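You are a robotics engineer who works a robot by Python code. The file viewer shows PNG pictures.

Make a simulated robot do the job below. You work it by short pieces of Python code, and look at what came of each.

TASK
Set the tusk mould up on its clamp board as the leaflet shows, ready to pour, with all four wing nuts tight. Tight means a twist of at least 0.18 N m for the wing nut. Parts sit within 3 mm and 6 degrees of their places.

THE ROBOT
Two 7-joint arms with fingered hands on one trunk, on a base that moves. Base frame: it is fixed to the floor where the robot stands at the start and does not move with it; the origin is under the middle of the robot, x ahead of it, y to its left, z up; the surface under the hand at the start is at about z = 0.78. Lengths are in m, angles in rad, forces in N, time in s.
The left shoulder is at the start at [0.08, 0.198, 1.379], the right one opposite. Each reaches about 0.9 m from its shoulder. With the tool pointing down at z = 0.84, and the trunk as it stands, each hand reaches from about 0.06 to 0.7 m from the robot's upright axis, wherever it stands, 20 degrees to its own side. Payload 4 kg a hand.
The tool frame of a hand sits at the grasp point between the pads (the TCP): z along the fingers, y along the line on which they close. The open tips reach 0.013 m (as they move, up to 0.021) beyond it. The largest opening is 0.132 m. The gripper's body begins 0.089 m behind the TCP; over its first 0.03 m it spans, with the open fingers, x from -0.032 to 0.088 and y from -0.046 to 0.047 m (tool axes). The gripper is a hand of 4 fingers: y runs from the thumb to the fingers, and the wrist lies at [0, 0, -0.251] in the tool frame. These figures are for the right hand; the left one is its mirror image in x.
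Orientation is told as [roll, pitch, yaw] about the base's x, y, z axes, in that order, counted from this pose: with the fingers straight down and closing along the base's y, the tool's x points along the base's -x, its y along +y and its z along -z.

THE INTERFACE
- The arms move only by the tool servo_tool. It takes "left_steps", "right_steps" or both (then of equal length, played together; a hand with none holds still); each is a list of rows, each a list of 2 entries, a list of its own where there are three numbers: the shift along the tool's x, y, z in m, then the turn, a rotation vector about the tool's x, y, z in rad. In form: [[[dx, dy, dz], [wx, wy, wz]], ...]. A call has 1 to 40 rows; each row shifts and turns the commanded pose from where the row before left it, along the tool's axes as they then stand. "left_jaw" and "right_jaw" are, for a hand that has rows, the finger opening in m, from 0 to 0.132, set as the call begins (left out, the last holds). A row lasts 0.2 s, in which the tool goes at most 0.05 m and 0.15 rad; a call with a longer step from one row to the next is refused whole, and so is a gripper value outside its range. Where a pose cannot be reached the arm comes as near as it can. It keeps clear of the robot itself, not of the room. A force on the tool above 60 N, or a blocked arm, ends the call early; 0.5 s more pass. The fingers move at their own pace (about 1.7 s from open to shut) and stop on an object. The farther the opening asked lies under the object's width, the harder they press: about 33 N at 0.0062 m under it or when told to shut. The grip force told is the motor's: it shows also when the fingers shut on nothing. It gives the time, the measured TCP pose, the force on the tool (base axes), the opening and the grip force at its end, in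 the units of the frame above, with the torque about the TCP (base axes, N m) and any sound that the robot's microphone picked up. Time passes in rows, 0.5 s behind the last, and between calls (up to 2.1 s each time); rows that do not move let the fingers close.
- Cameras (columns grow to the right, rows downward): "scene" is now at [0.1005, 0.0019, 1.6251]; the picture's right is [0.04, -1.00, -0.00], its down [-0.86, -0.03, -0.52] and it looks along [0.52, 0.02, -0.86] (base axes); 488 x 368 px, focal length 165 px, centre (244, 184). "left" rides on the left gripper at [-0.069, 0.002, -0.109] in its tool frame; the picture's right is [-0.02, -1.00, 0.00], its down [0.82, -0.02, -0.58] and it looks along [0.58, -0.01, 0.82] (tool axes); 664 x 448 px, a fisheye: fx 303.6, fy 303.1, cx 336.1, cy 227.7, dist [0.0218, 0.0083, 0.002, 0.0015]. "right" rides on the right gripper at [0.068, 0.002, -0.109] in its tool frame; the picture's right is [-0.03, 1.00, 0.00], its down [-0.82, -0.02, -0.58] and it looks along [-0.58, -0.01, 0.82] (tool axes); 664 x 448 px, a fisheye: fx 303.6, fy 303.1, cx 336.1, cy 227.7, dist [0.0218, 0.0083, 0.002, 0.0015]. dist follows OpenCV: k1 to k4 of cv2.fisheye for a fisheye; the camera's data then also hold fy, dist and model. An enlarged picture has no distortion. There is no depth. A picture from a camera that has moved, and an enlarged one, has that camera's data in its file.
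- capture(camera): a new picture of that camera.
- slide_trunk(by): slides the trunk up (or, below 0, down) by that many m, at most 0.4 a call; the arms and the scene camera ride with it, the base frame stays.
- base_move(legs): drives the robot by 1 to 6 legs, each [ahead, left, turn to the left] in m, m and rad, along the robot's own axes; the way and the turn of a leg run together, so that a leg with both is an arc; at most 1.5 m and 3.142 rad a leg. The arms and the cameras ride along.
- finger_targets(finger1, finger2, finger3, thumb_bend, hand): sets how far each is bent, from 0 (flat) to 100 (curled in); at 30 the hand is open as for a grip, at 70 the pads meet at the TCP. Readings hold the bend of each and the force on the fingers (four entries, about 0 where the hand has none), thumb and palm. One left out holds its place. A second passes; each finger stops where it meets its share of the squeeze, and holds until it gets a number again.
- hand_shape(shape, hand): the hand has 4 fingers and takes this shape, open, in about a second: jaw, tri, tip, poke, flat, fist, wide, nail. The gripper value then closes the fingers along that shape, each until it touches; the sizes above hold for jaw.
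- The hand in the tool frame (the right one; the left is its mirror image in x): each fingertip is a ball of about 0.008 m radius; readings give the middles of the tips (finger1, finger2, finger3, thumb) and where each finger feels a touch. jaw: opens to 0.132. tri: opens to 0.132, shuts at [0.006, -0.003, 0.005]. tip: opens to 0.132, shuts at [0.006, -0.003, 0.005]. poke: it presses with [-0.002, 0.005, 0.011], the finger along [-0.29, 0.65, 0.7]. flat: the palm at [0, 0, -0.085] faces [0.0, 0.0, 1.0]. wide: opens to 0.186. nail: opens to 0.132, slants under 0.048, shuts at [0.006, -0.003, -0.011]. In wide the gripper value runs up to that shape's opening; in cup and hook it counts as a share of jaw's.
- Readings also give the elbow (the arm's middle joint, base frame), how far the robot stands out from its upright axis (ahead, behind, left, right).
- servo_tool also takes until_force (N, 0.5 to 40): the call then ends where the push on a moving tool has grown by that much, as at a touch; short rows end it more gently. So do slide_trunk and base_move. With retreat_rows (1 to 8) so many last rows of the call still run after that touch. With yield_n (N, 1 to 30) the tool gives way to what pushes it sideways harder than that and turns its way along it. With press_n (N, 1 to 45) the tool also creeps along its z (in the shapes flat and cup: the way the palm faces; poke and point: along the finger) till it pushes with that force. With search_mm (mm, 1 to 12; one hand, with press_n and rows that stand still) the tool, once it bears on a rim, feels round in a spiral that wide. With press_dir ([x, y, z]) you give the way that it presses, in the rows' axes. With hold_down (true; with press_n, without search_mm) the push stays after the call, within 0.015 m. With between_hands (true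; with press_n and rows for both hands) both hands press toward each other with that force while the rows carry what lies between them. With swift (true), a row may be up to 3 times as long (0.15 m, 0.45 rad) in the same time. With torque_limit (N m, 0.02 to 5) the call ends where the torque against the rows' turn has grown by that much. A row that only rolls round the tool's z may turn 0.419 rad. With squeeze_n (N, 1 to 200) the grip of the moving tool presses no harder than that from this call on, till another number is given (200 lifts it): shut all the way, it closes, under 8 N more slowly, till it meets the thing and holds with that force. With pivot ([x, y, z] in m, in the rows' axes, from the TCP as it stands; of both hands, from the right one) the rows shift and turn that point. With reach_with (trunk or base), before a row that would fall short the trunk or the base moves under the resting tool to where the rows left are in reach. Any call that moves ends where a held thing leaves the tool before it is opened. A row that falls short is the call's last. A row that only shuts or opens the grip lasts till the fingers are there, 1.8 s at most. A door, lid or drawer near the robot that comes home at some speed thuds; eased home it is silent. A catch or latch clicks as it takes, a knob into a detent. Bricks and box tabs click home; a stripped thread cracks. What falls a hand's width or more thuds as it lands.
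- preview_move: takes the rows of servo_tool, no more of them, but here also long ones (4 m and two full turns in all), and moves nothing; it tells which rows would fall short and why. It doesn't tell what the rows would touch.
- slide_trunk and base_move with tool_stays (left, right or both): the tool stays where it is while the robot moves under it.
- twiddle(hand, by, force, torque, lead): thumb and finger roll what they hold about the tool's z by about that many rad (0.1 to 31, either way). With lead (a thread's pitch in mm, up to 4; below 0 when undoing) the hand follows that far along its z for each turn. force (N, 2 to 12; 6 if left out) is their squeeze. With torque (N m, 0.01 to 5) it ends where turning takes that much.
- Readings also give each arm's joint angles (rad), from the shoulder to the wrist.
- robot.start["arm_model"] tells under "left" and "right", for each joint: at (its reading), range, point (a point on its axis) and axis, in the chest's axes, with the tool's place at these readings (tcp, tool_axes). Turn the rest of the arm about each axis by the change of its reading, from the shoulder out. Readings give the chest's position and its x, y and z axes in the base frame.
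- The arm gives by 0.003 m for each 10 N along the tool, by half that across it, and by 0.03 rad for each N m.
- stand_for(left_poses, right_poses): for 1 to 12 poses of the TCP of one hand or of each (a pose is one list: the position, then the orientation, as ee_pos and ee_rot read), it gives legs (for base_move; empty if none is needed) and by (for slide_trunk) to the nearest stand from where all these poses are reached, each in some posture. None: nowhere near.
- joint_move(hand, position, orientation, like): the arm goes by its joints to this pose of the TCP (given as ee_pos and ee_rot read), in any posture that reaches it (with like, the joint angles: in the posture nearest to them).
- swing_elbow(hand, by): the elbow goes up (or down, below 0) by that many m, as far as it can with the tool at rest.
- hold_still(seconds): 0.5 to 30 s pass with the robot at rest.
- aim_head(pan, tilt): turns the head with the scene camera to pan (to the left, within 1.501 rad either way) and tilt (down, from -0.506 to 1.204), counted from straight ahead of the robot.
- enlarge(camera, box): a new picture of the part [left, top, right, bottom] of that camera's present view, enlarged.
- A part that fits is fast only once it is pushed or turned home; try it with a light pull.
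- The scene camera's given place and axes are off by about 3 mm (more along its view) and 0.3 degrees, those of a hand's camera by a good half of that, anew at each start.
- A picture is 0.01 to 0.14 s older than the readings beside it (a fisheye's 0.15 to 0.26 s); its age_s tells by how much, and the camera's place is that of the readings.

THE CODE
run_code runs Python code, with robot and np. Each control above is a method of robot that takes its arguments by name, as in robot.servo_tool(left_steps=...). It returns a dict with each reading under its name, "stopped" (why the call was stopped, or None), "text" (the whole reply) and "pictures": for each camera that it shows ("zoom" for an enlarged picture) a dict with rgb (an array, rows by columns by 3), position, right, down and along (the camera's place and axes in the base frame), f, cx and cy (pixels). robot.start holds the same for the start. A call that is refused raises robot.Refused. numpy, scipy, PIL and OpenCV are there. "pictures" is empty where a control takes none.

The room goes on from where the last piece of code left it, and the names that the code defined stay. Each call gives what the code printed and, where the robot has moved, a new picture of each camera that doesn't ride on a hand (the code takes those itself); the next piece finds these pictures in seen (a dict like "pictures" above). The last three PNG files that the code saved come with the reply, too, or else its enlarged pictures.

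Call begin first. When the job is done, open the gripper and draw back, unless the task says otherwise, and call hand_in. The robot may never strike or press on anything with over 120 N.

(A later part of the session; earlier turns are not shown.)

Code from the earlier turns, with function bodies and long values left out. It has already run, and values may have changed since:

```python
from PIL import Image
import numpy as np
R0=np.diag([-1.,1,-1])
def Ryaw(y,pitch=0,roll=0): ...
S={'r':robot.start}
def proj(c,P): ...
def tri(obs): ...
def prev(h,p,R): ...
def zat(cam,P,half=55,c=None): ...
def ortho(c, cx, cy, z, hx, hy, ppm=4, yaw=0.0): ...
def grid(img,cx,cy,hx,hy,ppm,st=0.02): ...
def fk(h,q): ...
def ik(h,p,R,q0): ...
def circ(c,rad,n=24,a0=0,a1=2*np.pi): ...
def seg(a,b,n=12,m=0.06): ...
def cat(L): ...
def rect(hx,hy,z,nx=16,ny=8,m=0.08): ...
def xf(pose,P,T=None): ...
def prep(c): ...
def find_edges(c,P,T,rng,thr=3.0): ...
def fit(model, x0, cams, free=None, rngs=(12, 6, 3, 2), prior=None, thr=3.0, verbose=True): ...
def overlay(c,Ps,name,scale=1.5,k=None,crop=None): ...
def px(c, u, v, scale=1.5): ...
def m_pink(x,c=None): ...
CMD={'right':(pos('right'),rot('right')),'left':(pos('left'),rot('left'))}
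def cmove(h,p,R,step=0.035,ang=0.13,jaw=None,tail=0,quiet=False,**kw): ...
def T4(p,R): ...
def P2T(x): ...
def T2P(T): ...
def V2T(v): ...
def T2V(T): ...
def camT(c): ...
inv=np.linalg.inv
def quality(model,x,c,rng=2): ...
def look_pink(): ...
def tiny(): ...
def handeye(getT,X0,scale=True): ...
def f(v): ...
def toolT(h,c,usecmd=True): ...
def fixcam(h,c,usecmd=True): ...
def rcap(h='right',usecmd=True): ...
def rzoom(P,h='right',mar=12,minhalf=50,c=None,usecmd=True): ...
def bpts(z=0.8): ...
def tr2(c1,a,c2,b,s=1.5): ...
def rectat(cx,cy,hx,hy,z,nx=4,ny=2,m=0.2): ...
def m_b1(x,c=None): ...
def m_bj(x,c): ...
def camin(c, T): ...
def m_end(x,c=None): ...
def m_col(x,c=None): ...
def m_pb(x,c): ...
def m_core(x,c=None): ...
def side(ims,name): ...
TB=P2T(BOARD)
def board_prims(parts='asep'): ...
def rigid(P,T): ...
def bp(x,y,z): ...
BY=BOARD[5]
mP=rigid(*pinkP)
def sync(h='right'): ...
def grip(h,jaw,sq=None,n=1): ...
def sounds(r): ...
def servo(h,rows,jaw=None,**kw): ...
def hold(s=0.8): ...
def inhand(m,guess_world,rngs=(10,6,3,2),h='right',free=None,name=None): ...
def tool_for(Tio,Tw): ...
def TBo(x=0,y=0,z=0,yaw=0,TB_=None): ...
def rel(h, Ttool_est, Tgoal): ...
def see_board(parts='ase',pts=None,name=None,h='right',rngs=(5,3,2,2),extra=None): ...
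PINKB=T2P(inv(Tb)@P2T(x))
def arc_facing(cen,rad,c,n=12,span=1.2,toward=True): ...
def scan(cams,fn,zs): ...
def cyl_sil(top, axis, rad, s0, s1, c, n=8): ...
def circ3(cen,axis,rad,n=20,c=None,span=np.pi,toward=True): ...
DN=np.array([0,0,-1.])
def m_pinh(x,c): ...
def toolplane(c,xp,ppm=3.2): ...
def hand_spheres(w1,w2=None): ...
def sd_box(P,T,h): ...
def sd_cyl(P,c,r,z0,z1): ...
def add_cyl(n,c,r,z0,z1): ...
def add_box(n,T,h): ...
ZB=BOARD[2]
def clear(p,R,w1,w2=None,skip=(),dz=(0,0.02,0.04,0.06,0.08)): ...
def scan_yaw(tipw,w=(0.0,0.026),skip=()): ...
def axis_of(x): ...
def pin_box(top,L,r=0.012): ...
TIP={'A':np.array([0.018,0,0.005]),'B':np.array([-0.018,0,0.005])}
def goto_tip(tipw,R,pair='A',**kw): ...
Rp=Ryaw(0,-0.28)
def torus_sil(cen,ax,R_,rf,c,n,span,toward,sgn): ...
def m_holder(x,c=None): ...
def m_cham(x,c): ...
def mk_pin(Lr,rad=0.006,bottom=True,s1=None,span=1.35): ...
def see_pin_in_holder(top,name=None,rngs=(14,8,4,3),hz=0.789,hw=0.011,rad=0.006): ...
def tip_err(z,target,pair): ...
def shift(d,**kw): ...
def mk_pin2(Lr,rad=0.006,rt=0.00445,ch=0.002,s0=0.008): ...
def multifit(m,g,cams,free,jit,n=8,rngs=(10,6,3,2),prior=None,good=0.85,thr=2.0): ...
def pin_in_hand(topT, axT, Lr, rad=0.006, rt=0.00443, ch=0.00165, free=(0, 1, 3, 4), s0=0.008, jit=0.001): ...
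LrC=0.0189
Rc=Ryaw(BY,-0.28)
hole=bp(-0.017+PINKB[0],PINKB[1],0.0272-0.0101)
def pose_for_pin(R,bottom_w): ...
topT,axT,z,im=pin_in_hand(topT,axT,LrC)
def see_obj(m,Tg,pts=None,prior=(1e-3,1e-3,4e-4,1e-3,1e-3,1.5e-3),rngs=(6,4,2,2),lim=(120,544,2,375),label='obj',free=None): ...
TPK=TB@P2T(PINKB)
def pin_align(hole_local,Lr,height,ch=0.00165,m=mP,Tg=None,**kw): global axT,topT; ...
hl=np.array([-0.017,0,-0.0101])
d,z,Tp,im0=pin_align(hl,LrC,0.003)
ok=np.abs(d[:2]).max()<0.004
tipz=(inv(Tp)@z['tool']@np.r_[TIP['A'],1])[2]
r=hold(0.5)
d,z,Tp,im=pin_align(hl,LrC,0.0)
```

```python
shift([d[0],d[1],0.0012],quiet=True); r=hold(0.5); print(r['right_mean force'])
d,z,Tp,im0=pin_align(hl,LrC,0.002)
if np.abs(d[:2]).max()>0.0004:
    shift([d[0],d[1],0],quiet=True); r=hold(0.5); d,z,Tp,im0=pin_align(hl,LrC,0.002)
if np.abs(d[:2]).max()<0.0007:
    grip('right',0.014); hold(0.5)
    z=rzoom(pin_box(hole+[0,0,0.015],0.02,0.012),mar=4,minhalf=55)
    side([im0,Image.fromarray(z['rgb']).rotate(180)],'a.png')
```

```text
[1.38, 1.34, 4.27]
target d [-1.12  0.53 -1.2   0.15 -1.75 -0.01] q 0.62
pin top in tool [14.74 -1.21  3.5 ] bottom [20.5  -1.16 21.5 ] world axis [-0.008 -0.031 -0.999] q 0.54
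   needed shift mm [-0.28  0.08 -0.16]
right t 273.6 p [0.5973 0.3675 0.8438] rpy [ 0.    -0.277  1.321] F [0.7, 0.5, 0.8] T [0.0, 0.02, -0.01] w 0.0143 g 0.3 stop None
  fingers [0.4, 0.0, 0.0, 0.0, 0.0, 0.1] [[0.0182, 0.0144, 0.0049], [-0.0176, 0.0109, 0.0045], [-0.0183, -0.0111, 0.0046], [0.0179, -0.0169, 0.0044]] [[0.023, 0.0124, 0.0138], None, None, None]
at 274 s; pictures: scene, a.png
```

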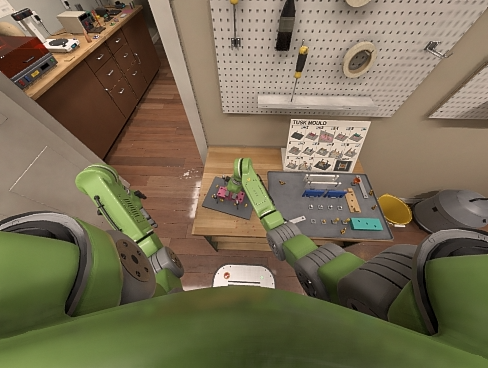

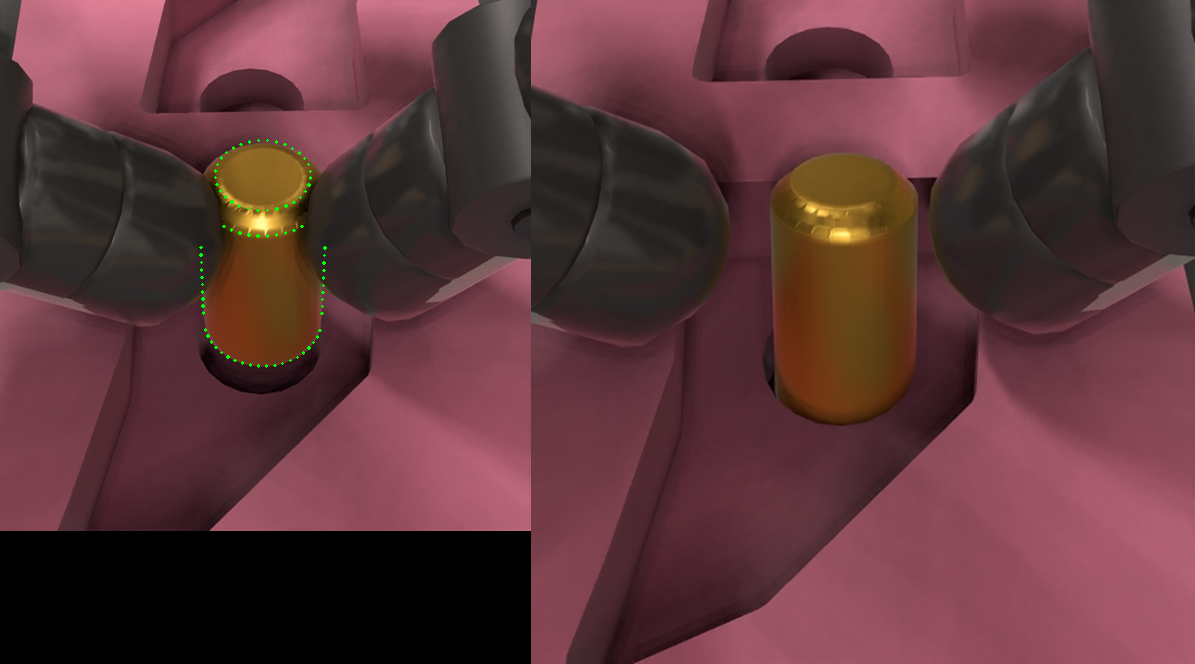

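```python
def see_pin_at(Tp,g,Lr,free=(0,1,2,3,4),bottom=True,name=None,rad=0.006,rt=0.00443,ch=0.00165,vis=0.008,prior=None):
    w=(Tp@np.r_[g[:3],1])[:3]; z=rzoom(pin_box(w,Lr,0.011),mar=4,minhalf=55); ct=camin(z,Tp)
    def m(x,c):
        top=x[:3]; ax=axis_of(x)
        L=[circ3(top-ax*ch,ax,rt,32,c),circ3(top,ax,rad,14,c,1.2,True),cyl_sil(top,ax,rad,0.0005,Lr if bottom else vis,c,14)]
        if bottom: L.append(circ3(top+ax*Lr,ax,rad,20,c,1.35,True))
        return cat(L)
    x,q=multifit(m,np.r_[g[:3],0,0],[ct],list(free),[.0007,.0007,.001,0,0],prior=prior,good=0.8,rngs=(16,10,6,3,2))
    print('pin ring centre',np.round(x*1e3,2),'q',round(q,2)); return x,overlay(ct,m(x,ct)[0],name,0.8)
Tp,z,q=see_obj(mP,TPK,label='pink')
x,im=see_pin_at(Tp,np.array([-0.017,0,0.010]),LrC,free=(0,1,2,3),name='a.png')
```

```text
pink d [-0.97  0.72 -0.66  0.07 -0.88 -1.06] q 0.67
pin ring centre [-22.62   0.48  16.65 -19.09   0.  ] q 0.44
at 274 s; pictures: a.png
```

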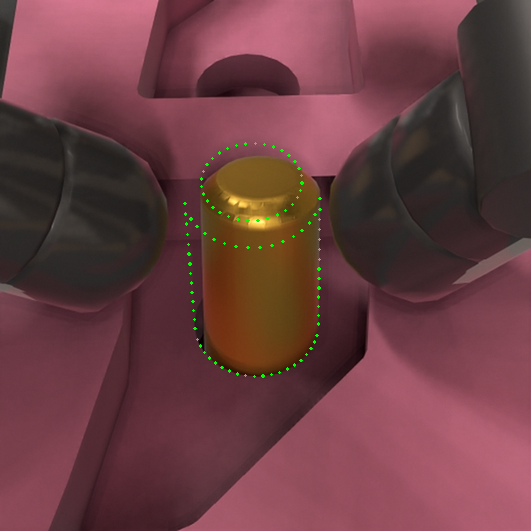

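```python
grip('right',0.03)
shift([0,0,0.02],step=0.004,quiet=True); shift([0,0,0.06],step=0.015,quiet=True); hold()
T1,z1,q=see_obj(mP,TPK,label='pink'); za=rzoom(pin_box(hole+[0,0,0.02],0.02,0.012),mar=4,minhalf=55)
R=Ryaw(BY-np.pi/2,-0.15); goto_tip(hole+[0,0,0.11],Rc,quiet=True); goto_tip(hole+[0,0,0.11],R,quiet=True); goto_tip(hole+[0,0,0.06],R,step=0.012,quiet=True,until_force=3) if clear(hole+[0,0,0.06]-R@TIP['A'],R,0.03)[0]>3 else None; hold(1)
T2,z2,q=see_obj(mP,TPK,label='pink'); zb_=rzoom(pin_box(hole+[0,0,0.02],0.02,0.012),mar=4,minhalf=55)
side([Image.fromarray(za['rgb']).rotate(180),Image.fromarray(zb_['rgb']).rotate(180)],'a.png')
```

```text
right t 275.2 p [0.597  0.3675 0.844 ] rpy [ 0.002 -0.277  1.321] F [-0.3, -0.3, 0.8] T [0.03, 0.04, 0.01] w 0.0308 g 0.1 stop None
  fingers [1.0, 0.0, 0.0, 0.0, 0.0, 0.0] [[0.0181, 0.0245, 0.0055], [-0.0184, 0.0229, 0.0052], [-0.0182, -0.023, 0.0047], [0.0177, -0.0233, 0.0047]] [[0.0222, 0.0244, 0.0142], None, None, None]
pink d [-1.12 -0.22 -0.82  0.03 -0.01 -0.78] q 0.92
pink d [-0.14 -0.38 -0.81 -0.05 -0.05 -2.08] q 0.88
at 286 s; pictures: scene, a.png
```

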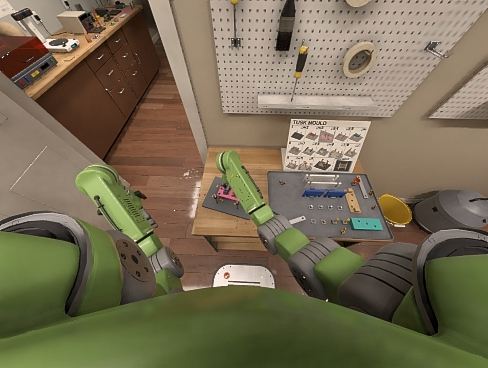

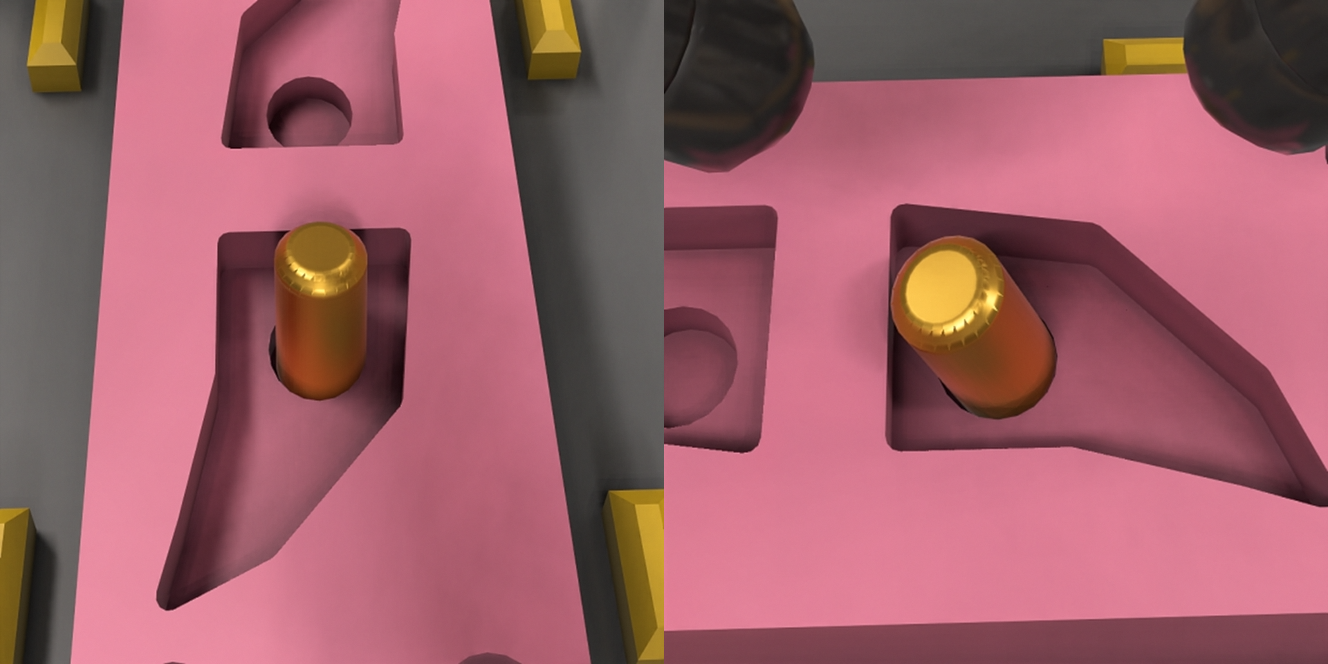

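```python
ca,cb=camin(za,T1),camin(zb_,T2)
Pt,e=tri([(ca,*px(ca,321,247,1)),(cb,*px(cb,942-664,285,1))]); print(Pt*1e3,e)
def m_pinfull(x,c,ch=0.00165,rt=0.00443,rad=0.006):
    top=x[:3]; ax=axis_of(x)
    return cat([circ3(top-ax*ch,ax,rt,32,c),cyl_sil(top,ax,rad,0.0005,0.016,c,14)])
x,q=multifit(m_pinfull,np.r_[Pt-[0.0005,0,0.0016],0,0.3],[ca,cb],[0,1,2,3,4],[.0003,.0003,.0003,.03,.05],rngs=(12,8,4,3,2)); print(x*1e3,q,axis_of(x))
for Lr in (0.0178,0.0188): print('bottom ring',(x[:3]+axis_of(x)*Lr)*1e3)
side([overlay(c,m_pinfull(x,c)[0],None,1).crop((150,150,480,480)) for c in (ca,cb)],'a.png')
```

```text
[-11.7247  -0.5749   6.4696] [0.06, 0.06]
[-11.9986  -0.5062   5.5948  -5.6478 295.5208] 0.625 [-0.2912 -0.0056 -0.9566]
bottom ring [-17.1825  -0.6067 -11.4333]
bottom ring [-17.4738  -0.6124 -12.39  ]
at 286 s; pictures: a.png
```

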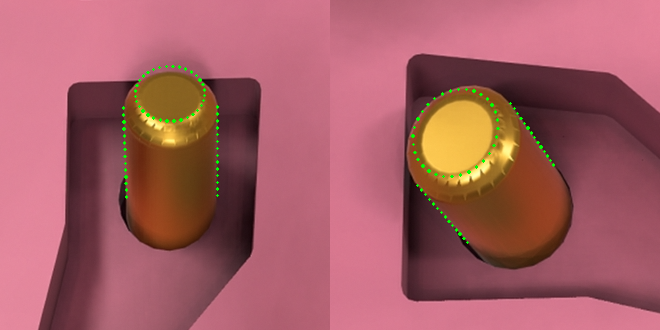

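```python
def tipA_in(Tp,z): return (inv(Tp)@z['tool']@np.r_[TIP['A'],1])[:3]
def to_local(Tp,z,goal,pair='A'):  # world shift that brings the pair's middle to goal (given in frame Tp)
    return (Tp@np.r_[goal,1])[:3]-(z['tool']@np.r_[TIP[pair],1])[:3]
print(clear((TPK@np.r_[-0.02,0,0.011,1])[:3]-CMD['right'][1]@TIP['A'],CMD['right'][1],0.018),clear((TPK@np.r_[-0.01,0,0.011,1])[:3]-CMD['right'][1]@TIP['A'],CMD['right'][1],0.018))
r=grip('right',0.018)
d=to_local(T2,z2,[-0.0115,-0.0005,0.02]); shift(d,step=0.008,quiet=True); hold(0.6)
Tp,z,q=see_obj(mP,TPK,label='pink'); d=to_local(Tp,z,[-0.0115,-0.0005,0.0108]); print(d)
shift(d,step=0.002); r=hold(0.5); print(r['right_finger forces'],r['right_fingertips'])
ims=[Image.fromarray(rzoom(pin_box(hole+[0,0,0.02],0.02,0.012),mar=4,minhalf=55)['rgb']).rotate(180).resize((440,440))]
for s in (0.006,0.003):
    shift(-TB[:3,0]*s,step=0.001); r=hold(0.5); print(r['right_finger forces'])
    ims.append(Image.fromarray(rzoom(pin_box(hole+[0,0,0.02],0.02,0.012),mar=4,minhalf=55)['rgb']).rotate(180).resize((440,440)))
side(ims,'a.png')
```

```text
(np.float64(11.4), 'collar-1-1', 'B1') (np.float64(14.0), 'collar-1-1', 'B1')
right t 287.2 p [0.612  0.3491 0.8794] rpy [-0.001 -0.147 -0.248] F [0.2, 0.0, -0.9] T [0.01, 0.0, 0.0] w 0.0155 g 0.1 stop None
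  fingers [0.0, 0.0, 0.1, 0.0, 0.0, 0.0] [[0.0182, 0.0146, 0.0051], [-0.0185, 0.015, 0.0047], [-0.0185, -0.0154, 0.0054], [0.0181, -0.0156, 0.0054]] None
pink d [ 0.33  0.35 -0.04 -0.09 -0.2  -1.25] q 0.79
[ 0.0006  0.0002 -0.0099]
right t 290.3 p [0.6137 0.3544 0.8417] rpy [ 0.001 -0.149 -0.248] F [-0.4, 0.3, 0.4] T [-0.02, -0.02, 0.0] w 0.0174 g 0.0 stop None
[0.0, 0.0, 0.0, 0.0, 0.0, 0.1] [[0.0182, 0.0171, 0.0048], [-0.0177, 0.0167, 0.0052], [-0.0172, -0.0168, 0.005], [0.0183, -0.0177, 0.0054]]
right t 292.2 p [0.6115 0.348  0.8431] rpy [ 0.001 -0.149 -0.248] F [0.7, 0.0, 0.5] T [0.02, -0.02, 0.01] w 0.0174 g 0.1 stop None
[0.1, 0.0, 0.0, 0.1, 0.0, 0.1]
right t 293.7 p [0.6127 0.3469 0.8419] rpy [ 0.002 -0.148 -0.249] F [0.9, 0.0, 0.7] T [0.03, 0.02, -0.01] w 0.0174 g 0.1 stop None
[0.5, 0.0, 0.1, 0.0, 0.1, 0.1]
at 294 s; pictures: scene, a.png
```

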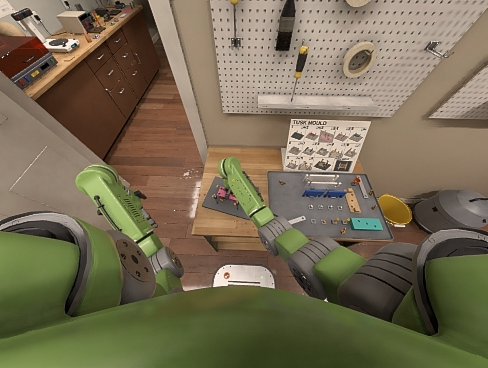

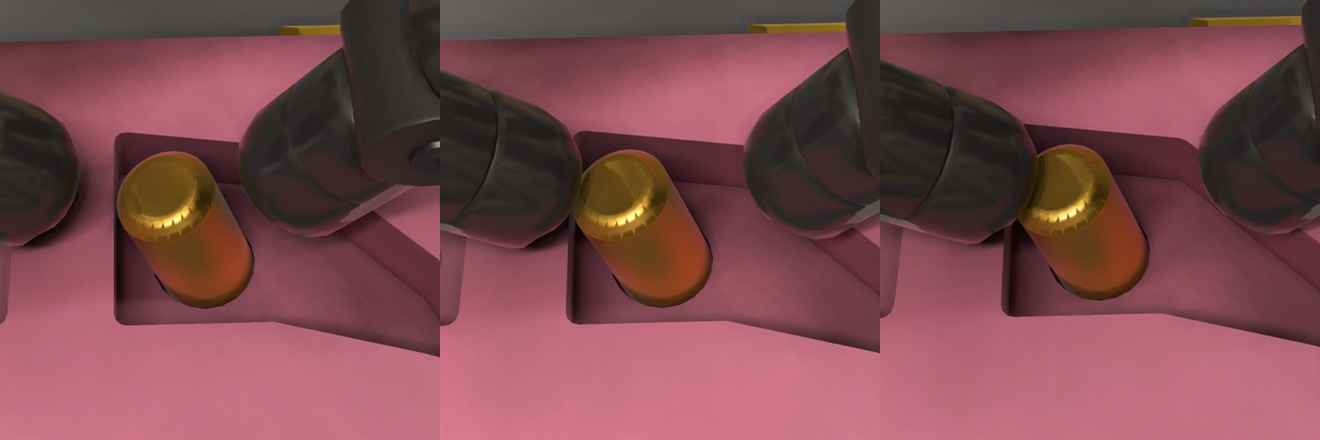

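```python
def snap(P,L=0.02,r=0.012,size=440): return Image.fromarray(rzoom(pin_box(P,L,r),mar=4,minhalf=55)['rgb']).rotate(180).resize((size,size))
ims=[]
for s in (0.002,0.002,0.0015):
    shift(-TB[:3,0]*s,step=0.001,quiet=True); r=hold(0.5); print(r['right_finger forces'],r['right_mean force'])
    ims.append(snap(hole+[0,0,0.02]))
    if r['right_finger forces'][0]>4: break
side(ims,'a.png'); Tp,z,q=see_obj(mP,TPK,label='pink'); print(tipA_in(Tp,z))
```

```text
[0.0, 0.0, 0.0, 0.1, 0.0, 0.1] [0.01, -0.18, 0.21]
[0.4, 0.0, 0.0, 0.0, 0.0, 0.0] [-0.34, -0.02, 0.09]
[0.7, 0.0, 0.1, 0.1, 0.0, 0.0] [0.05, 0.51, 0.24]
pink d [ 0.07  0.47  0.01 -0.07 -0.17 -1.78] q 0.78
[-0.0257 -0.0008  0.0108]
at 298 s; pictures: scene, a.png
```

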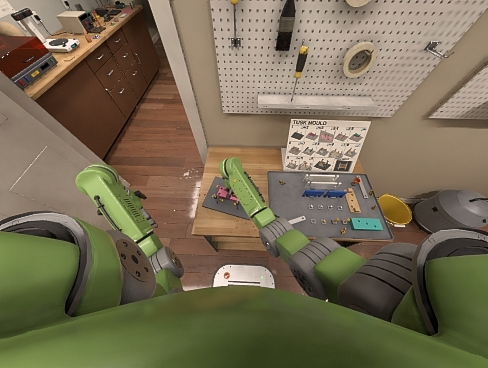

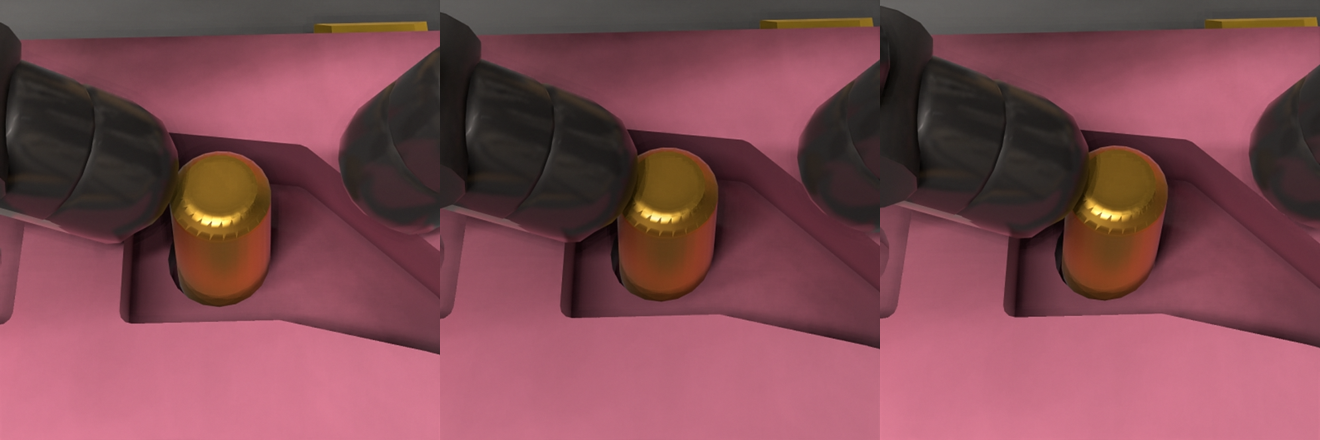

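```python
shift(TB[:3,0]*0.004,step=0.002,quiet=True); shift([0,0,0.012],step=0.004,quiet=True); hold(0.6)
T2,z2,q=see_obj(mP,TPK,label='pink'); zb_=rzoom(pin_box(hole+[0,0,0.02],0.02,0.012),mar=4,minhalf=55)
Rn=CMD['right'][1]
goto_tip(hole+[0,0,0.11],Rn,quiet=True); goto_tip(hole+[0,0,0.11],Rc,quiet=True); goto_tip(hole+[0,0,0.045],Rc,step=0.015,quiet=True,jaw=0.04); hold(0.8)
T1,z1,q=see_obj(mP,TPK,label='pink'); za=rzoom(pin_box(hole+[0,0,0.02],0.02,0.012),mar=4,minhalf=55)
ca,cb=camin(za,T1),camin(zb_,T2)
holeP=circ([-0.017,0,-0.0101],0.0064,40)[0]
side([overlay(c,holeP,None,1) for c in (ca,cb)],'a.png')
```

```text
pink d [-0.3   0.69  0.08  0.   -0.16 -1.78] q 0.79
pink d [-0.48 -0.17 -0.37  0.03  0.1  -0.51] q 0.88
at 307 s; pictures: scene, a.png
```

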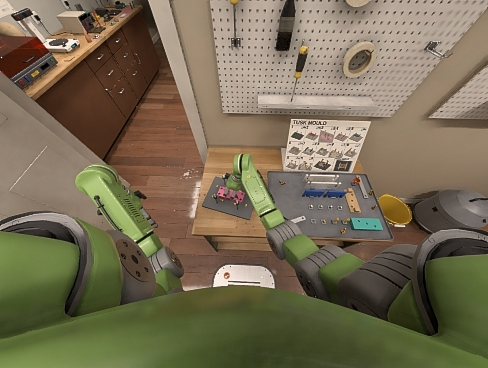

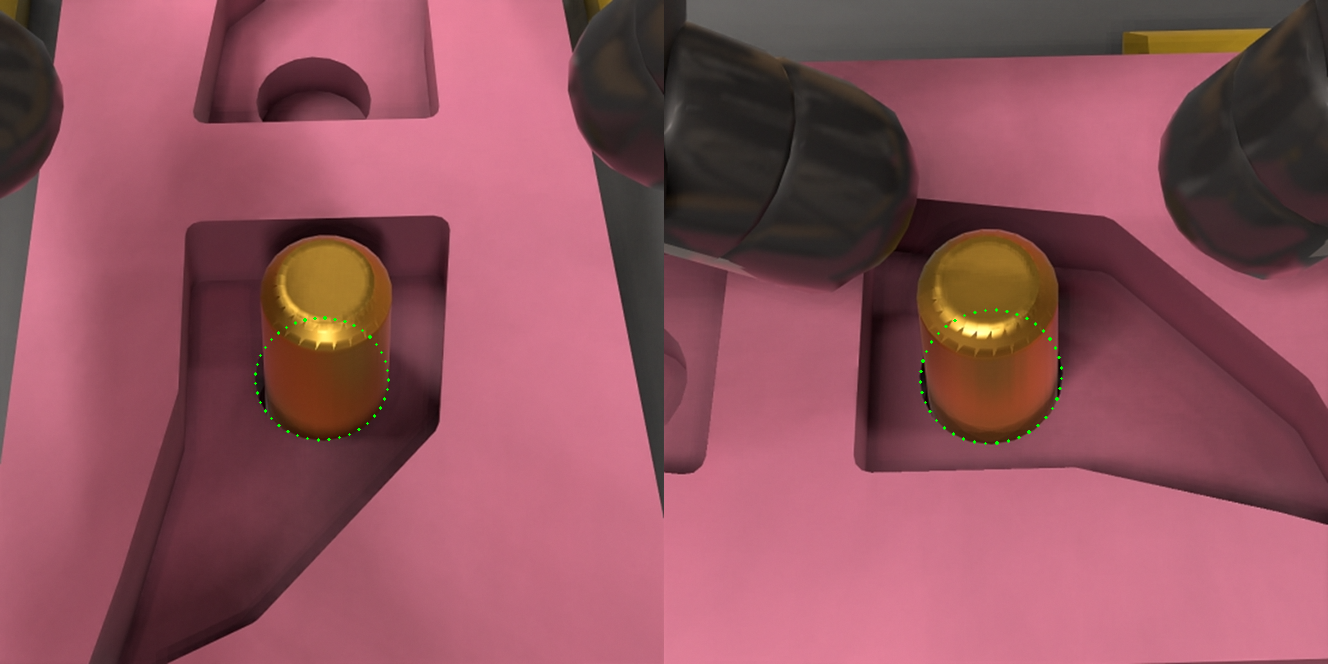

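```python
Pt,e=tri([(ca,*px(ca,326,279,1)),(cb,*px(cb,987-664,279,1))]); print(Pt*1e3,e)
def m_pinout(x,c,ch=0.00165,rt=0.00443,rad=0.006,vis=0.009):
    top=x[:3]; ax=axis_of(x)
    return cat([circ3(top,ax,rad,20,c,1.35,False),cyl_sil(top,ax,rad,0.0005,vis,c,14)])
x,q=multifit(m_pinout,np.r_[Pt-[0,0,0.0016],0,0],[ca,cb],[0,1,2,3,4],[.0003,.0003,.0003,.01,.01],rngs=(12,8,4,3,2)); print(x*1e3,q,axis_of(x))
side([overlay(c,m_pinout(x,c)[0],None,1).crop((150,150,480,480)) for c in (ca,cb)],'a.png')
```

```text
[-17.1276  -0.4792   6.3412] [0.04, 0.04]
[-17.0954  -0.442    4.3028  -2.0599  -3.5312] 0.9791666666666667 [ 0.0035 -0.0021 -1.    ]
at 307 s; pictures: a.png
```

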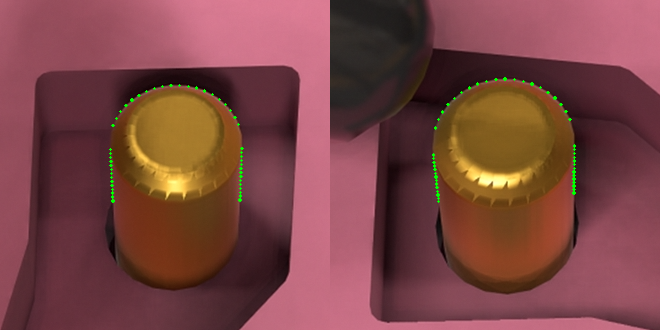

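```python
add_cyl('coreR',bp(-.017,0,0),0.006,ZB,ZB+.0335)
for a in (0,-0.3,0.3,-1.0,1.0):
    R=Ryaw(BY+a,-0.28); p=bp(0.017,0,0.0272+0.0105)-R@TIP['A']; print(a,clear(p,R,0.012,0),clear(p,R,0.026))
for n,y in (('v1',-0.169),('v2',-0.221)): add_cyl('tray_'+n,[0.477,y],0.005,0.784,0.845)
for n,y in (('d1',-0.065),('d2',-0.117),('d3',-0.169),('d4',-0.221)): add_cyl('tray_'+n,[0.557,y],0.006,0.784,0.808)
add_box('tray_blue',T4([0.625,-0.136,0.82],np.eye(3)),[0.005,0.115,0.036])
add_box('tray_white',T4([0.70,-0.136,0.82],np.eye(3)),[0.03,0.092,0.03])
for yw in (0,0.8,1.57):
    R=Ryaw(yw,-0.28); p=np.array([0.477,-0.117,0.8017])-R@TIP['A']; print('pick core',yw,clear(p,R,0.026))
    p=np.array([0.557,-0.117,0.804])-R@TIP['A']; print('pick dowel',yw,clear(p,R,0.026,skip=('tray_d2',)))
```

```text
0 (np.float64(14.2), 'collar1-1', 'B1') (np.float64(7.6), 'collar1-1', 'B1')
-0.3 (np.float64(9.9), 'stud-11', 'palm') (np.float64(9.8), 'stud11', 'B0')
0.3 (np.float64(9.9), 'stud-1-1', 'palm') (np.float64(9.8), 'stud1-1', 'B0')
-1.0 (np.float64(8.0), 'coreR', 'A2') (np.float64(5.9), 'coreR', 'A2')
1.0 (np.float64(8.0), 'coreR', 'A2') (np.float64(5.9), 'coreR', 'A2')
pick core 0 (np.float64(-1.5), 'tray_v1', 'A1')
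pick dowel 0 (np.float64(7.8), 'tray_d1', 'A2')
pick core 0.8 (np.float64(10.3), 'tray_v1', 'A0')
pick dowel 0.8 (np.float64(3.2), 'tray_d1', 'B2')
pick core 1.57 (np.float64(30.9), 'tray_d2', 'A1')
pick dowel 1.57 (np.float64(5.5), 'tray_blue', 'A0')
at 307 s; pictures: none, as the robot has not moved
```

```python
def up_to(zt,step=0.02,**kw):
    p,R=CMD['right']; return cmove('right',[p[0],p[1],max(zt,p[2])],R,step=step,quiet=True,**kw)
def pick_pin(top,R,pair='A',below=0.0012,bias=0.0004,jaw_open=0.028,jaw_close=0.007,sq=8,ztravel=0.95,hz=0.789,hw=0.011,rad=0.006):
    up_to(ztravel); p=top-R@TIP[pair]
    cmove('right',[p[0],p[1],ztravel],R,jaw=jaw_open,quiet=True)
    goto_tip(top+[0,0,0.03],R,pair,step=0.02,quiet=True); hold(0.6)
    x,z,q,im0=see_pin_in_holder(top,hz=hz,hw=hw,rad=rad)
    if q<0.5: im0.save('a.png'); raise Exception('pin not where expected')
    fw=-R[:,0]*[1,1,0]; fw/=np.linalg.norm(fw)
    d=tip_err(z,x[:3]-[0,0,below]+fw*bias,pair)
    shift(d*[1,1,0]+[0,0,d[2]+0.012],step=0.01,quiet=True); r=shift([0,0,-0.012],step=0.004,until_force=3,quiet=True); hold(0.6)
    if r['stopped']: raise Exception('touched on the way down')
    for it in range(3):
        x,z,q,im=see_pin_in_holder(top,hz=hz,hw=hw,rad=rad); d=tip_err(z,x[:3]-[0,0,below]+fw*bias,pair); print('  left',np.round(d*1e3,2))
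        if q<0.5 or np.abs(d).max()>0.003: im.save('a.png'); raise Exception('pin not where expected')
        if np.abs(d).max()<0.0003 or it==2: break
        shift(d,quiet=True); hold(0.5)
    Ti=inv(z['tool']); tT=(Ti@np.r_[x[:3],1])[:3]; aT=Ti[:3,:3]@DN
    r=grip('right',jaw_close,sq,2)
    return tT,aT
LrC=0.0187
topT,axT=pick_pin(np.array([0.477,-0.1172,0.8037]),Rc); print(topT*1e3)
hold(0.5); topT,axT,z,im0=pin_in_hand(topT,axT,LrC,free=(0,1))
shift([0,0,0.012],step=0.003,quiet=True); up_to(0.95)
hole=bp(0.017+PINKB[0],PINKB[1],0.0272-0.0101); hl=np.array([0.017,0,-0.0101])
cmove('right',pose_for_pin(Rc,hole+[0,0,0.11]),Rc,step=0.035,quiet=True); hold(0.5)
topT,axT,z,im=pin_in_hand(topT,axT,LrC); side([im0,im],'a.png')
```

```text
holder d [0.15 0.34 1.19] q 0.84 pin d [ 0.03 -0.07  1.19] q 0.65
holder d [ 0.54 -0.01  1.16] q 0.84 pin d [ 0.36 -0.5   1.16] q 0.45
  left [-0.06  0.05 -0.08]
Traceback (most recent call last):
  File "code54", line 23, in <module>
    topT,axT=pick_pin(np.array([0.477,-0.1172,0.8037]),Rc); print(topT*1e3)
             ~~~~~~~~^^^^^^^^^^^^^^^^^^^^^^^^^^^^^^^^^^^^^
  File "code54", line 16, in pick_pin
    if q<0.5 or np.abs(d).max()>0.003: im.save('a.png'); raise Exception('pin not where expected')
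                                                         ^^^^^^^^^^^^^^^^^^^^^^^^^^^^^^^^^^^^^^^^^
Exception: pin not where expected
at 317 s; pictures: scene, a.png
```

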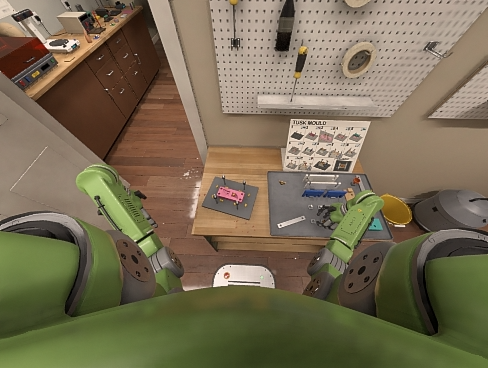

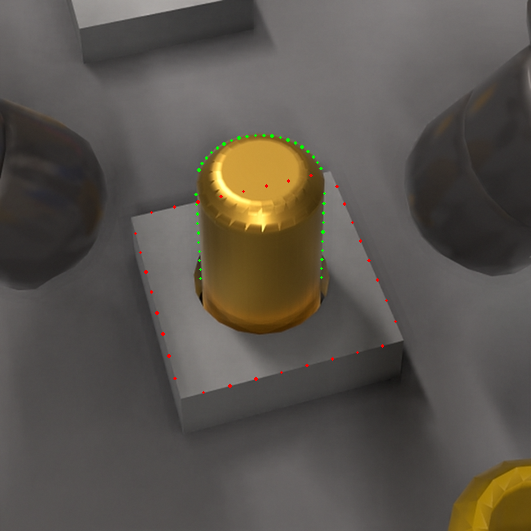

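```python
def finish_pick(top,R,pair='A',below=0.0009,bias=0.0004,jaw_close=0.007,sq=8,hz=0.789,hw=0.011,rad=0.006):
    fw=-R[:,0]*[1,1,0]; fw/=np.linalg.norm(fw)
    for it in range(3):
        x,z,q,im=see_pin_in_holder(top,hz=hz,hw=hw,rad=rad); d=tip_err(z,x[:3]-[0,0,below]+fw*bias,pair); print('  left',np.round(d*1e3,2))
        if q<0.3 or np.abs(d).max()>0.003: im.save('a.png'); raise Exception('pin not where expected')
        if np.abs(d).max()<0.0003 or it==2: break
        shift(d,quiet=True); hold(0.5)
    Ti=inv(z['tool']); tT=(Ti@np.r_[x[:3],1])[:3]; aT=Ti[:3,:3]@DN; print('  before pinch',np.round(tT*1e3,2))
    r=grip('right',jaw_close,sq,2)
    return tT,aT
def pick_pin(top,R,pair='A',below=0.0009,bias=0.0004,jaw_open=0.028,jaw_close=0.007,sq=8,ztravel=0.95,hz=0.789,hw=0.011,rad=0.006):
    up_to(ztravel); p=top-R@TIP[pair]
    cmove('right',[p[0],p[1],ztravel],R,jaw=jaw_open,quiet=True)
    goto_tip(top+[0,0,0.03],R,pair,step=0.02,quiet=True); hold(0.6)
    x,z,q,im0=see_pin_in_holder(top,hz=hz,hw=hw,rad=rad)
    if q<0.3: im0.save('a.png'); raise Exception('pin not where expected')
    fw=-R[:,0]*[1,1,0]; fw/=np.linalg.norm(fw)
    d=tip_err(z,x[:3]-[0,0,below]+fw*bias,pair)
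    shift(d*[1,1,0]+[0,0,d[2]+0.012],step=0.01,quiet=True); r=shift([0,0,-0.012],step=0.004,until_force=3,quiet=True); hold(0.6)
    if r['stopped']: raise Exception('touched on the way down')
    return finish_pick(top,R,pair,below,bias,jaw_close,sq,hz,hw,rad)
topT,axT=finish_pick(np.array([0.477,-0.1172,0.8032]),Rc)
hold(0.5); topT,axT,z,im0=pin_in_hand(topT,axT,LrC,free=(0,1))
shift([0,0,0.012],step=0.003,quiet=True); up_to(0.95)
hole=bp(0.017+PINKB[0],PINKB[1],0.0272-0.0101); hl=np.array([0.017,0,-0.0101])
cmove('right',pose_for_pin(Rc,hole+[0,0,0.11]),Rc,step=0.035,quiet=True); hold(0.5)
topT,axT,z,im=pin_in_hand(topT,axT,LrC); side([im0,im],'a.png')
```

```text
holder d [ 0.53 -0.02  1.18] q 0.84 pin d [ 0.51 -0.08  1.18] q 0.6
  left [ 0.09  0.47 -0.26]
holder d [-0.38  0.15  0.36] q 0.84 pin d [-0.4   0.09  0.36] q 0.57
  left [ 0.35 -0.28  0.14]
holder d [ 0.01 -0.19  0.15] q 0.84 pin d [-0.02 -0.24  0.15] q 0.6
  left [-0.62 -0.25 -0.11]
  before pinch [18.54  0.54  4.02]
right t 320.8 p [ 0.4819 -0.101   0.8125] rpy [ 0.    -0.281  1.322] F [0.5, 0.4, 0.3] T [0.0, -0.01, -0.01] w 0.0069 g 4.6 stop None
  fingers [6.9, 0.1, 0.0, 0.0, 6.8, 0.0] [[0.018, 0.0122, 0.005], [-0.0176, 0.0047, 0.0025], [-0.0183, -0.0068, 0.0026], [0.0179, -0.0105, 0.0047]] [[0.0178, 0.0059, 0.0047], None, None, [0.0179, -0.0062, 0.0047]]
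pin top in tool [18.42  0.48  4.02] bottom [23.6   0.49 21.98] world axis [ 0. -0. -1.] q 0.44
pin top in tool [18.92  0.49  4.02] bottom [23.62  0.48 22.11] world axis [ 0.008  0.024 -1.   ] q 0.46
at 329 s; pictures: scene, a.png
```

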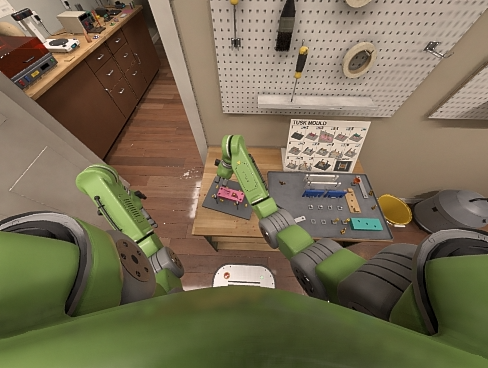

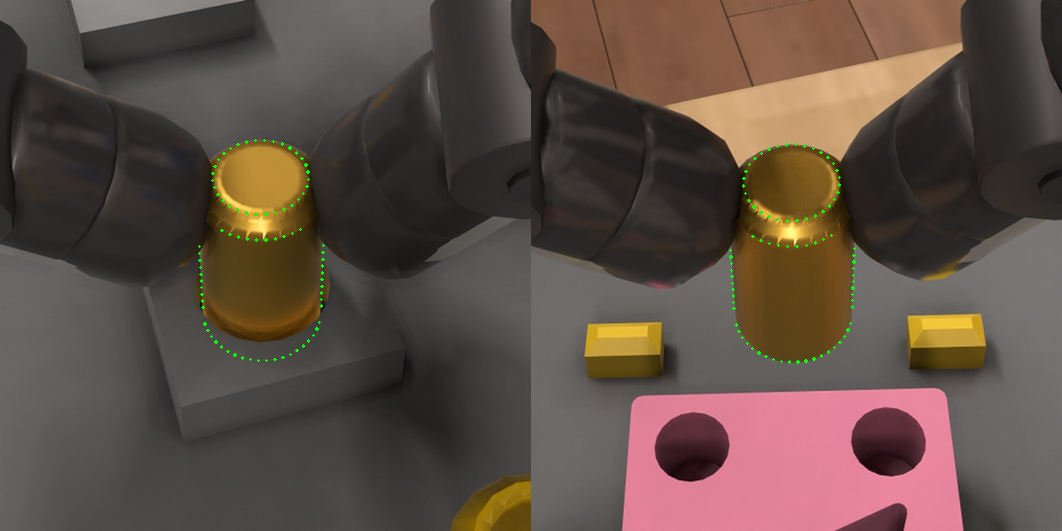

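```python
def align_loop(hl,Lr,height,tol=0.00035,n=4,**kw):
    for it in range(n):
        d,z,Tp,im=pin_align(hl,Lr,height,**kw)
        if np.abs(d[:2]).max()>0.004: im.save('a.png'); raise Exception('far off')
        if (np.hypot(*d[:2])<tol and abs(d[2])<0.0006) or it==n-1: break
        shift(d,quiet=True); r=hold(0.5)
    return d,z,Tp,im
cmove('right',pose_for_pin(Rc,hole+[0,0,0.006]),Rc,step=0.025,quiet=True); hold(0.5)
d,z,Tp,im0=align_loop(hl,LrC,0.0004); r=S['r']; print('tips',tipA_in(Tp,z)*1e3,r['right_finger forces'],r['right_mean force'])
if np.hypot(*d[:2])<0.0007:
    grip('right',0.007,1.5,3)
    grip('right',0.016); hold(0.5)
    side([im0,snap(hole+[0,0,0.015],size=531)],'a.png')
```

```text
target d [-0.67  0.74  0.11 -0.01 -0.36 -3.04] q 0.48
pin top in tool [18.87  0.46  4.02] bottom [23.62  0.29 22.1 ] world axis [ 0.015  0.02  -1.   ] q 0.68
   needed shift mm [-0.75  0.83 -4.26]
target d [-0.4  -0.01  0.05 -0.01 -0.22  0.17] q 0.49
pin top in tool [18.85  0.38  4.02] bottom [23.54  0.66 22.12] world axis [-0.006  0.029 -1.   ] q 0.65
   needed shift mm [ 0.19 -0.3  -0.73]
target d [-0.34 -0.19 -0.21  0.04 -0.24 -0.06] q 0.46
pin top in tool [18.89  0.44  4.02] bottom [23.55  0.54 22.13] world axis [ 0.004  0.028 -1.   ] q 0.63
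   needed shift mm [-0.01 -0.23 -0.63]
target d [-0.81 -0.38 -0.15  0.02 -0.24 -0.05] q 0.49
pin top in tool [19.02  0.72  4.02] bottom [23.7   0.28 22.12] world axis [ 0.033  0.019 -0.999] q 0.62
   needed shift mm [-1.06 -0.14 -0.37]
tips [18.084  -1.1734 10.3488] [2.3, 0.0, 0.0, 0.0, 7.1, 0.0] [0.89, 0.4, 4.49]
at 335 s; pictures: scene, 681_zoom.png, 685_zoom.png, 688_zoom.png
```

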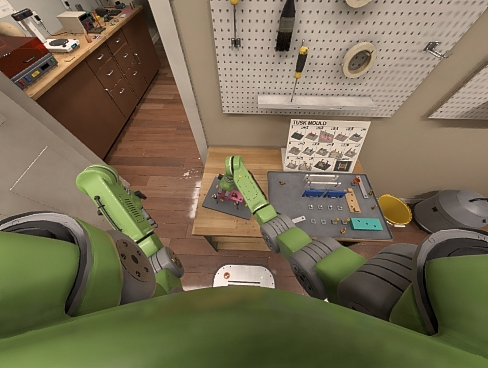

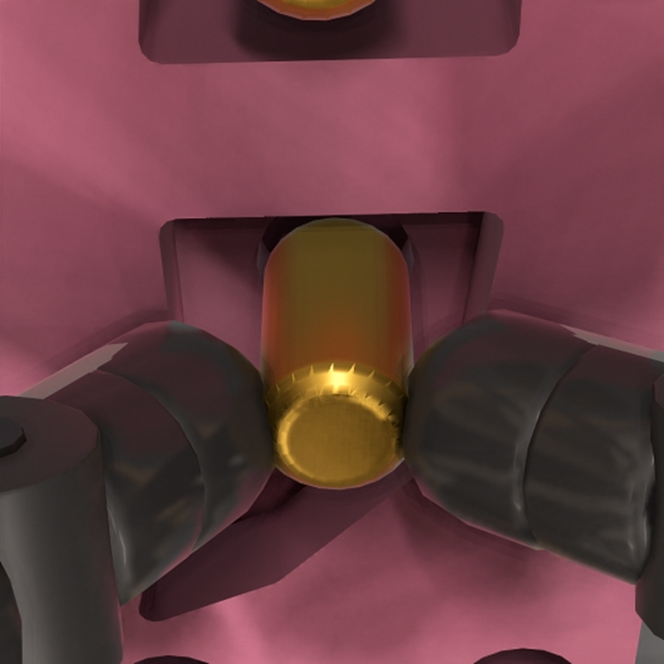

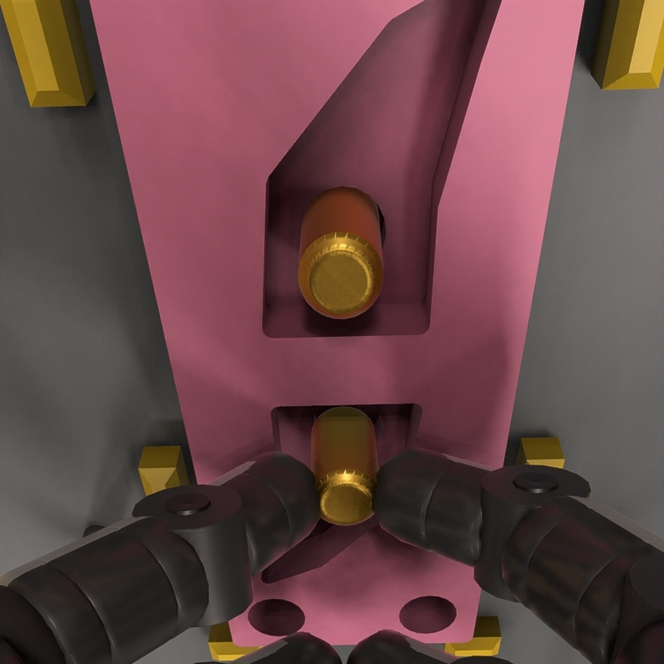

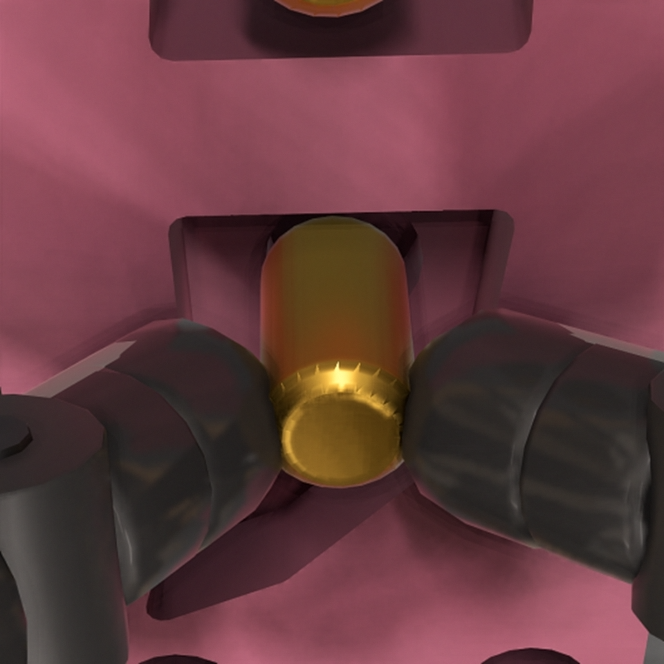

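```python
shift([0,0,0.0022],quiet=True); r=hold(0.5); print(r['right_finger forces'],r['right_mean force'])
d,z,Tp,im0=align_loop(hl,LrC,0.0014,tol=0.0003,n=5); r=S['r']; print('tips',tipA_in(Tp,z)*1e3,r['right_finger forces'],r['right_mean force'])
if np.hypot(*d[:2])<0.0006:
    grip('right',0.007,1.5,3)
    im1=snap(hole+[0,0,0.015],size=440)
    grip('right',0.016); hold(0.5)
    side([im0.resize((440,440)),im1,snap(hole+[0,0,0.015],size=440)],'a.png')
else: im0.save('a.png')
```

```text
[2.2, 0.0, 0.1, 0.0, 3.1, 0.0] [0.06, 0.26, 0.62]
target d [-0.1  -0.79 -0.21  0.02 -0.26 -0.16] q 0.47
pin top in tool [19.12  0.44  4.02] bottom [23.75  0.52 22.13] world axis [ 0.004  0.029 -1.   ] q 0.59
   needed shift mm [-0.1   0.43  0.21]
target d [-0.08 -0.75 -0.27  0.03 -0.22 -0.74] q 0.47
pin top in tool [19.13  0.43  4.02] bottom [23.74  0.64 22.14] world axis [-0.003  0.032 -0.999] q 0.59
   needed shift mm [-0.08  0.4   0.09]
target d [-0.58 -0.35 -0.55  0.04 -0.23 -0.94] q 0.49
pin top in tool [18.99  0.45  4.02] bottom [23.64  0.66 22.13] world axis [-0.004  0.03  -1.   ] q 0.63
   needed shift mm [ 0.07 -0.67  0.01]
target d [ 0.18 -0.01 -0.37  0.09 -0.13 -0.91] q 0.49
pin top in tool [19.14  0.68  4.02] bottom [23.67  0.48 22.16] world axis [ 0.018  0.032 -0.999] q 0.62
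   needed shift mm [-0.12  0.5  -0.12]
target d [-0.99 -0.29  0.26  0.09 -0.17 -0.95] q 0.49
pin top in tool [19.17  0.49  4.02] bottom [23.73  0.86 22.15] world axis [-0.011  0.037 -0.999] q 0.61
   needed shift mm [ 0.41 -0.41 -0.23]
tips [17.9874 -0.3973 11.2476] [1.6, 0.1, 0.1, 0.0, 1.4, 0.0] [-0.48, 0.11, -0.32]
right t 342.1 p [0.607  0.4019 0.8452] rpy [ 0.001 -0.279  1.321] F [0.0, 0.1, -0.4] T [-0.01, -0.01, -0.02] w 0.0063 g 1.0 stop None
  fingers [1.2, 0.0, 0.1, 0.0, 1.2, 0.1] [[0.0181, 0.0127, 0.0056], [-0.0179, 0.0089, 0.0049], [-0.0183, -0.0114, 0.0052], [0.0177, -0.0125, 0.0058]] [[0.0177, 0.0071, 0.0052], None, None, [0.0182, -0.0052, 0.0052]]
right t 343.3 p [0.607  0.4019 0.8453] rpy [ 0.001 -0.279  1.323] F [0.6, 0.1, 0.0] T [0.01, -0.04, 0.02] w 0.0142 g 0.0 stop None
  fingers [0.1, 0.0, 0.0, 0.0, 0.1, 0.0] [[0.0177, 0.0184, 0.0064], [-0.0184, 0.0147, 0.0039], [-0.018, -0.014, 0.0059], [0.0179, -0.0158, 0.0058]] None
at 344 s; pictures: scene, a.png
```

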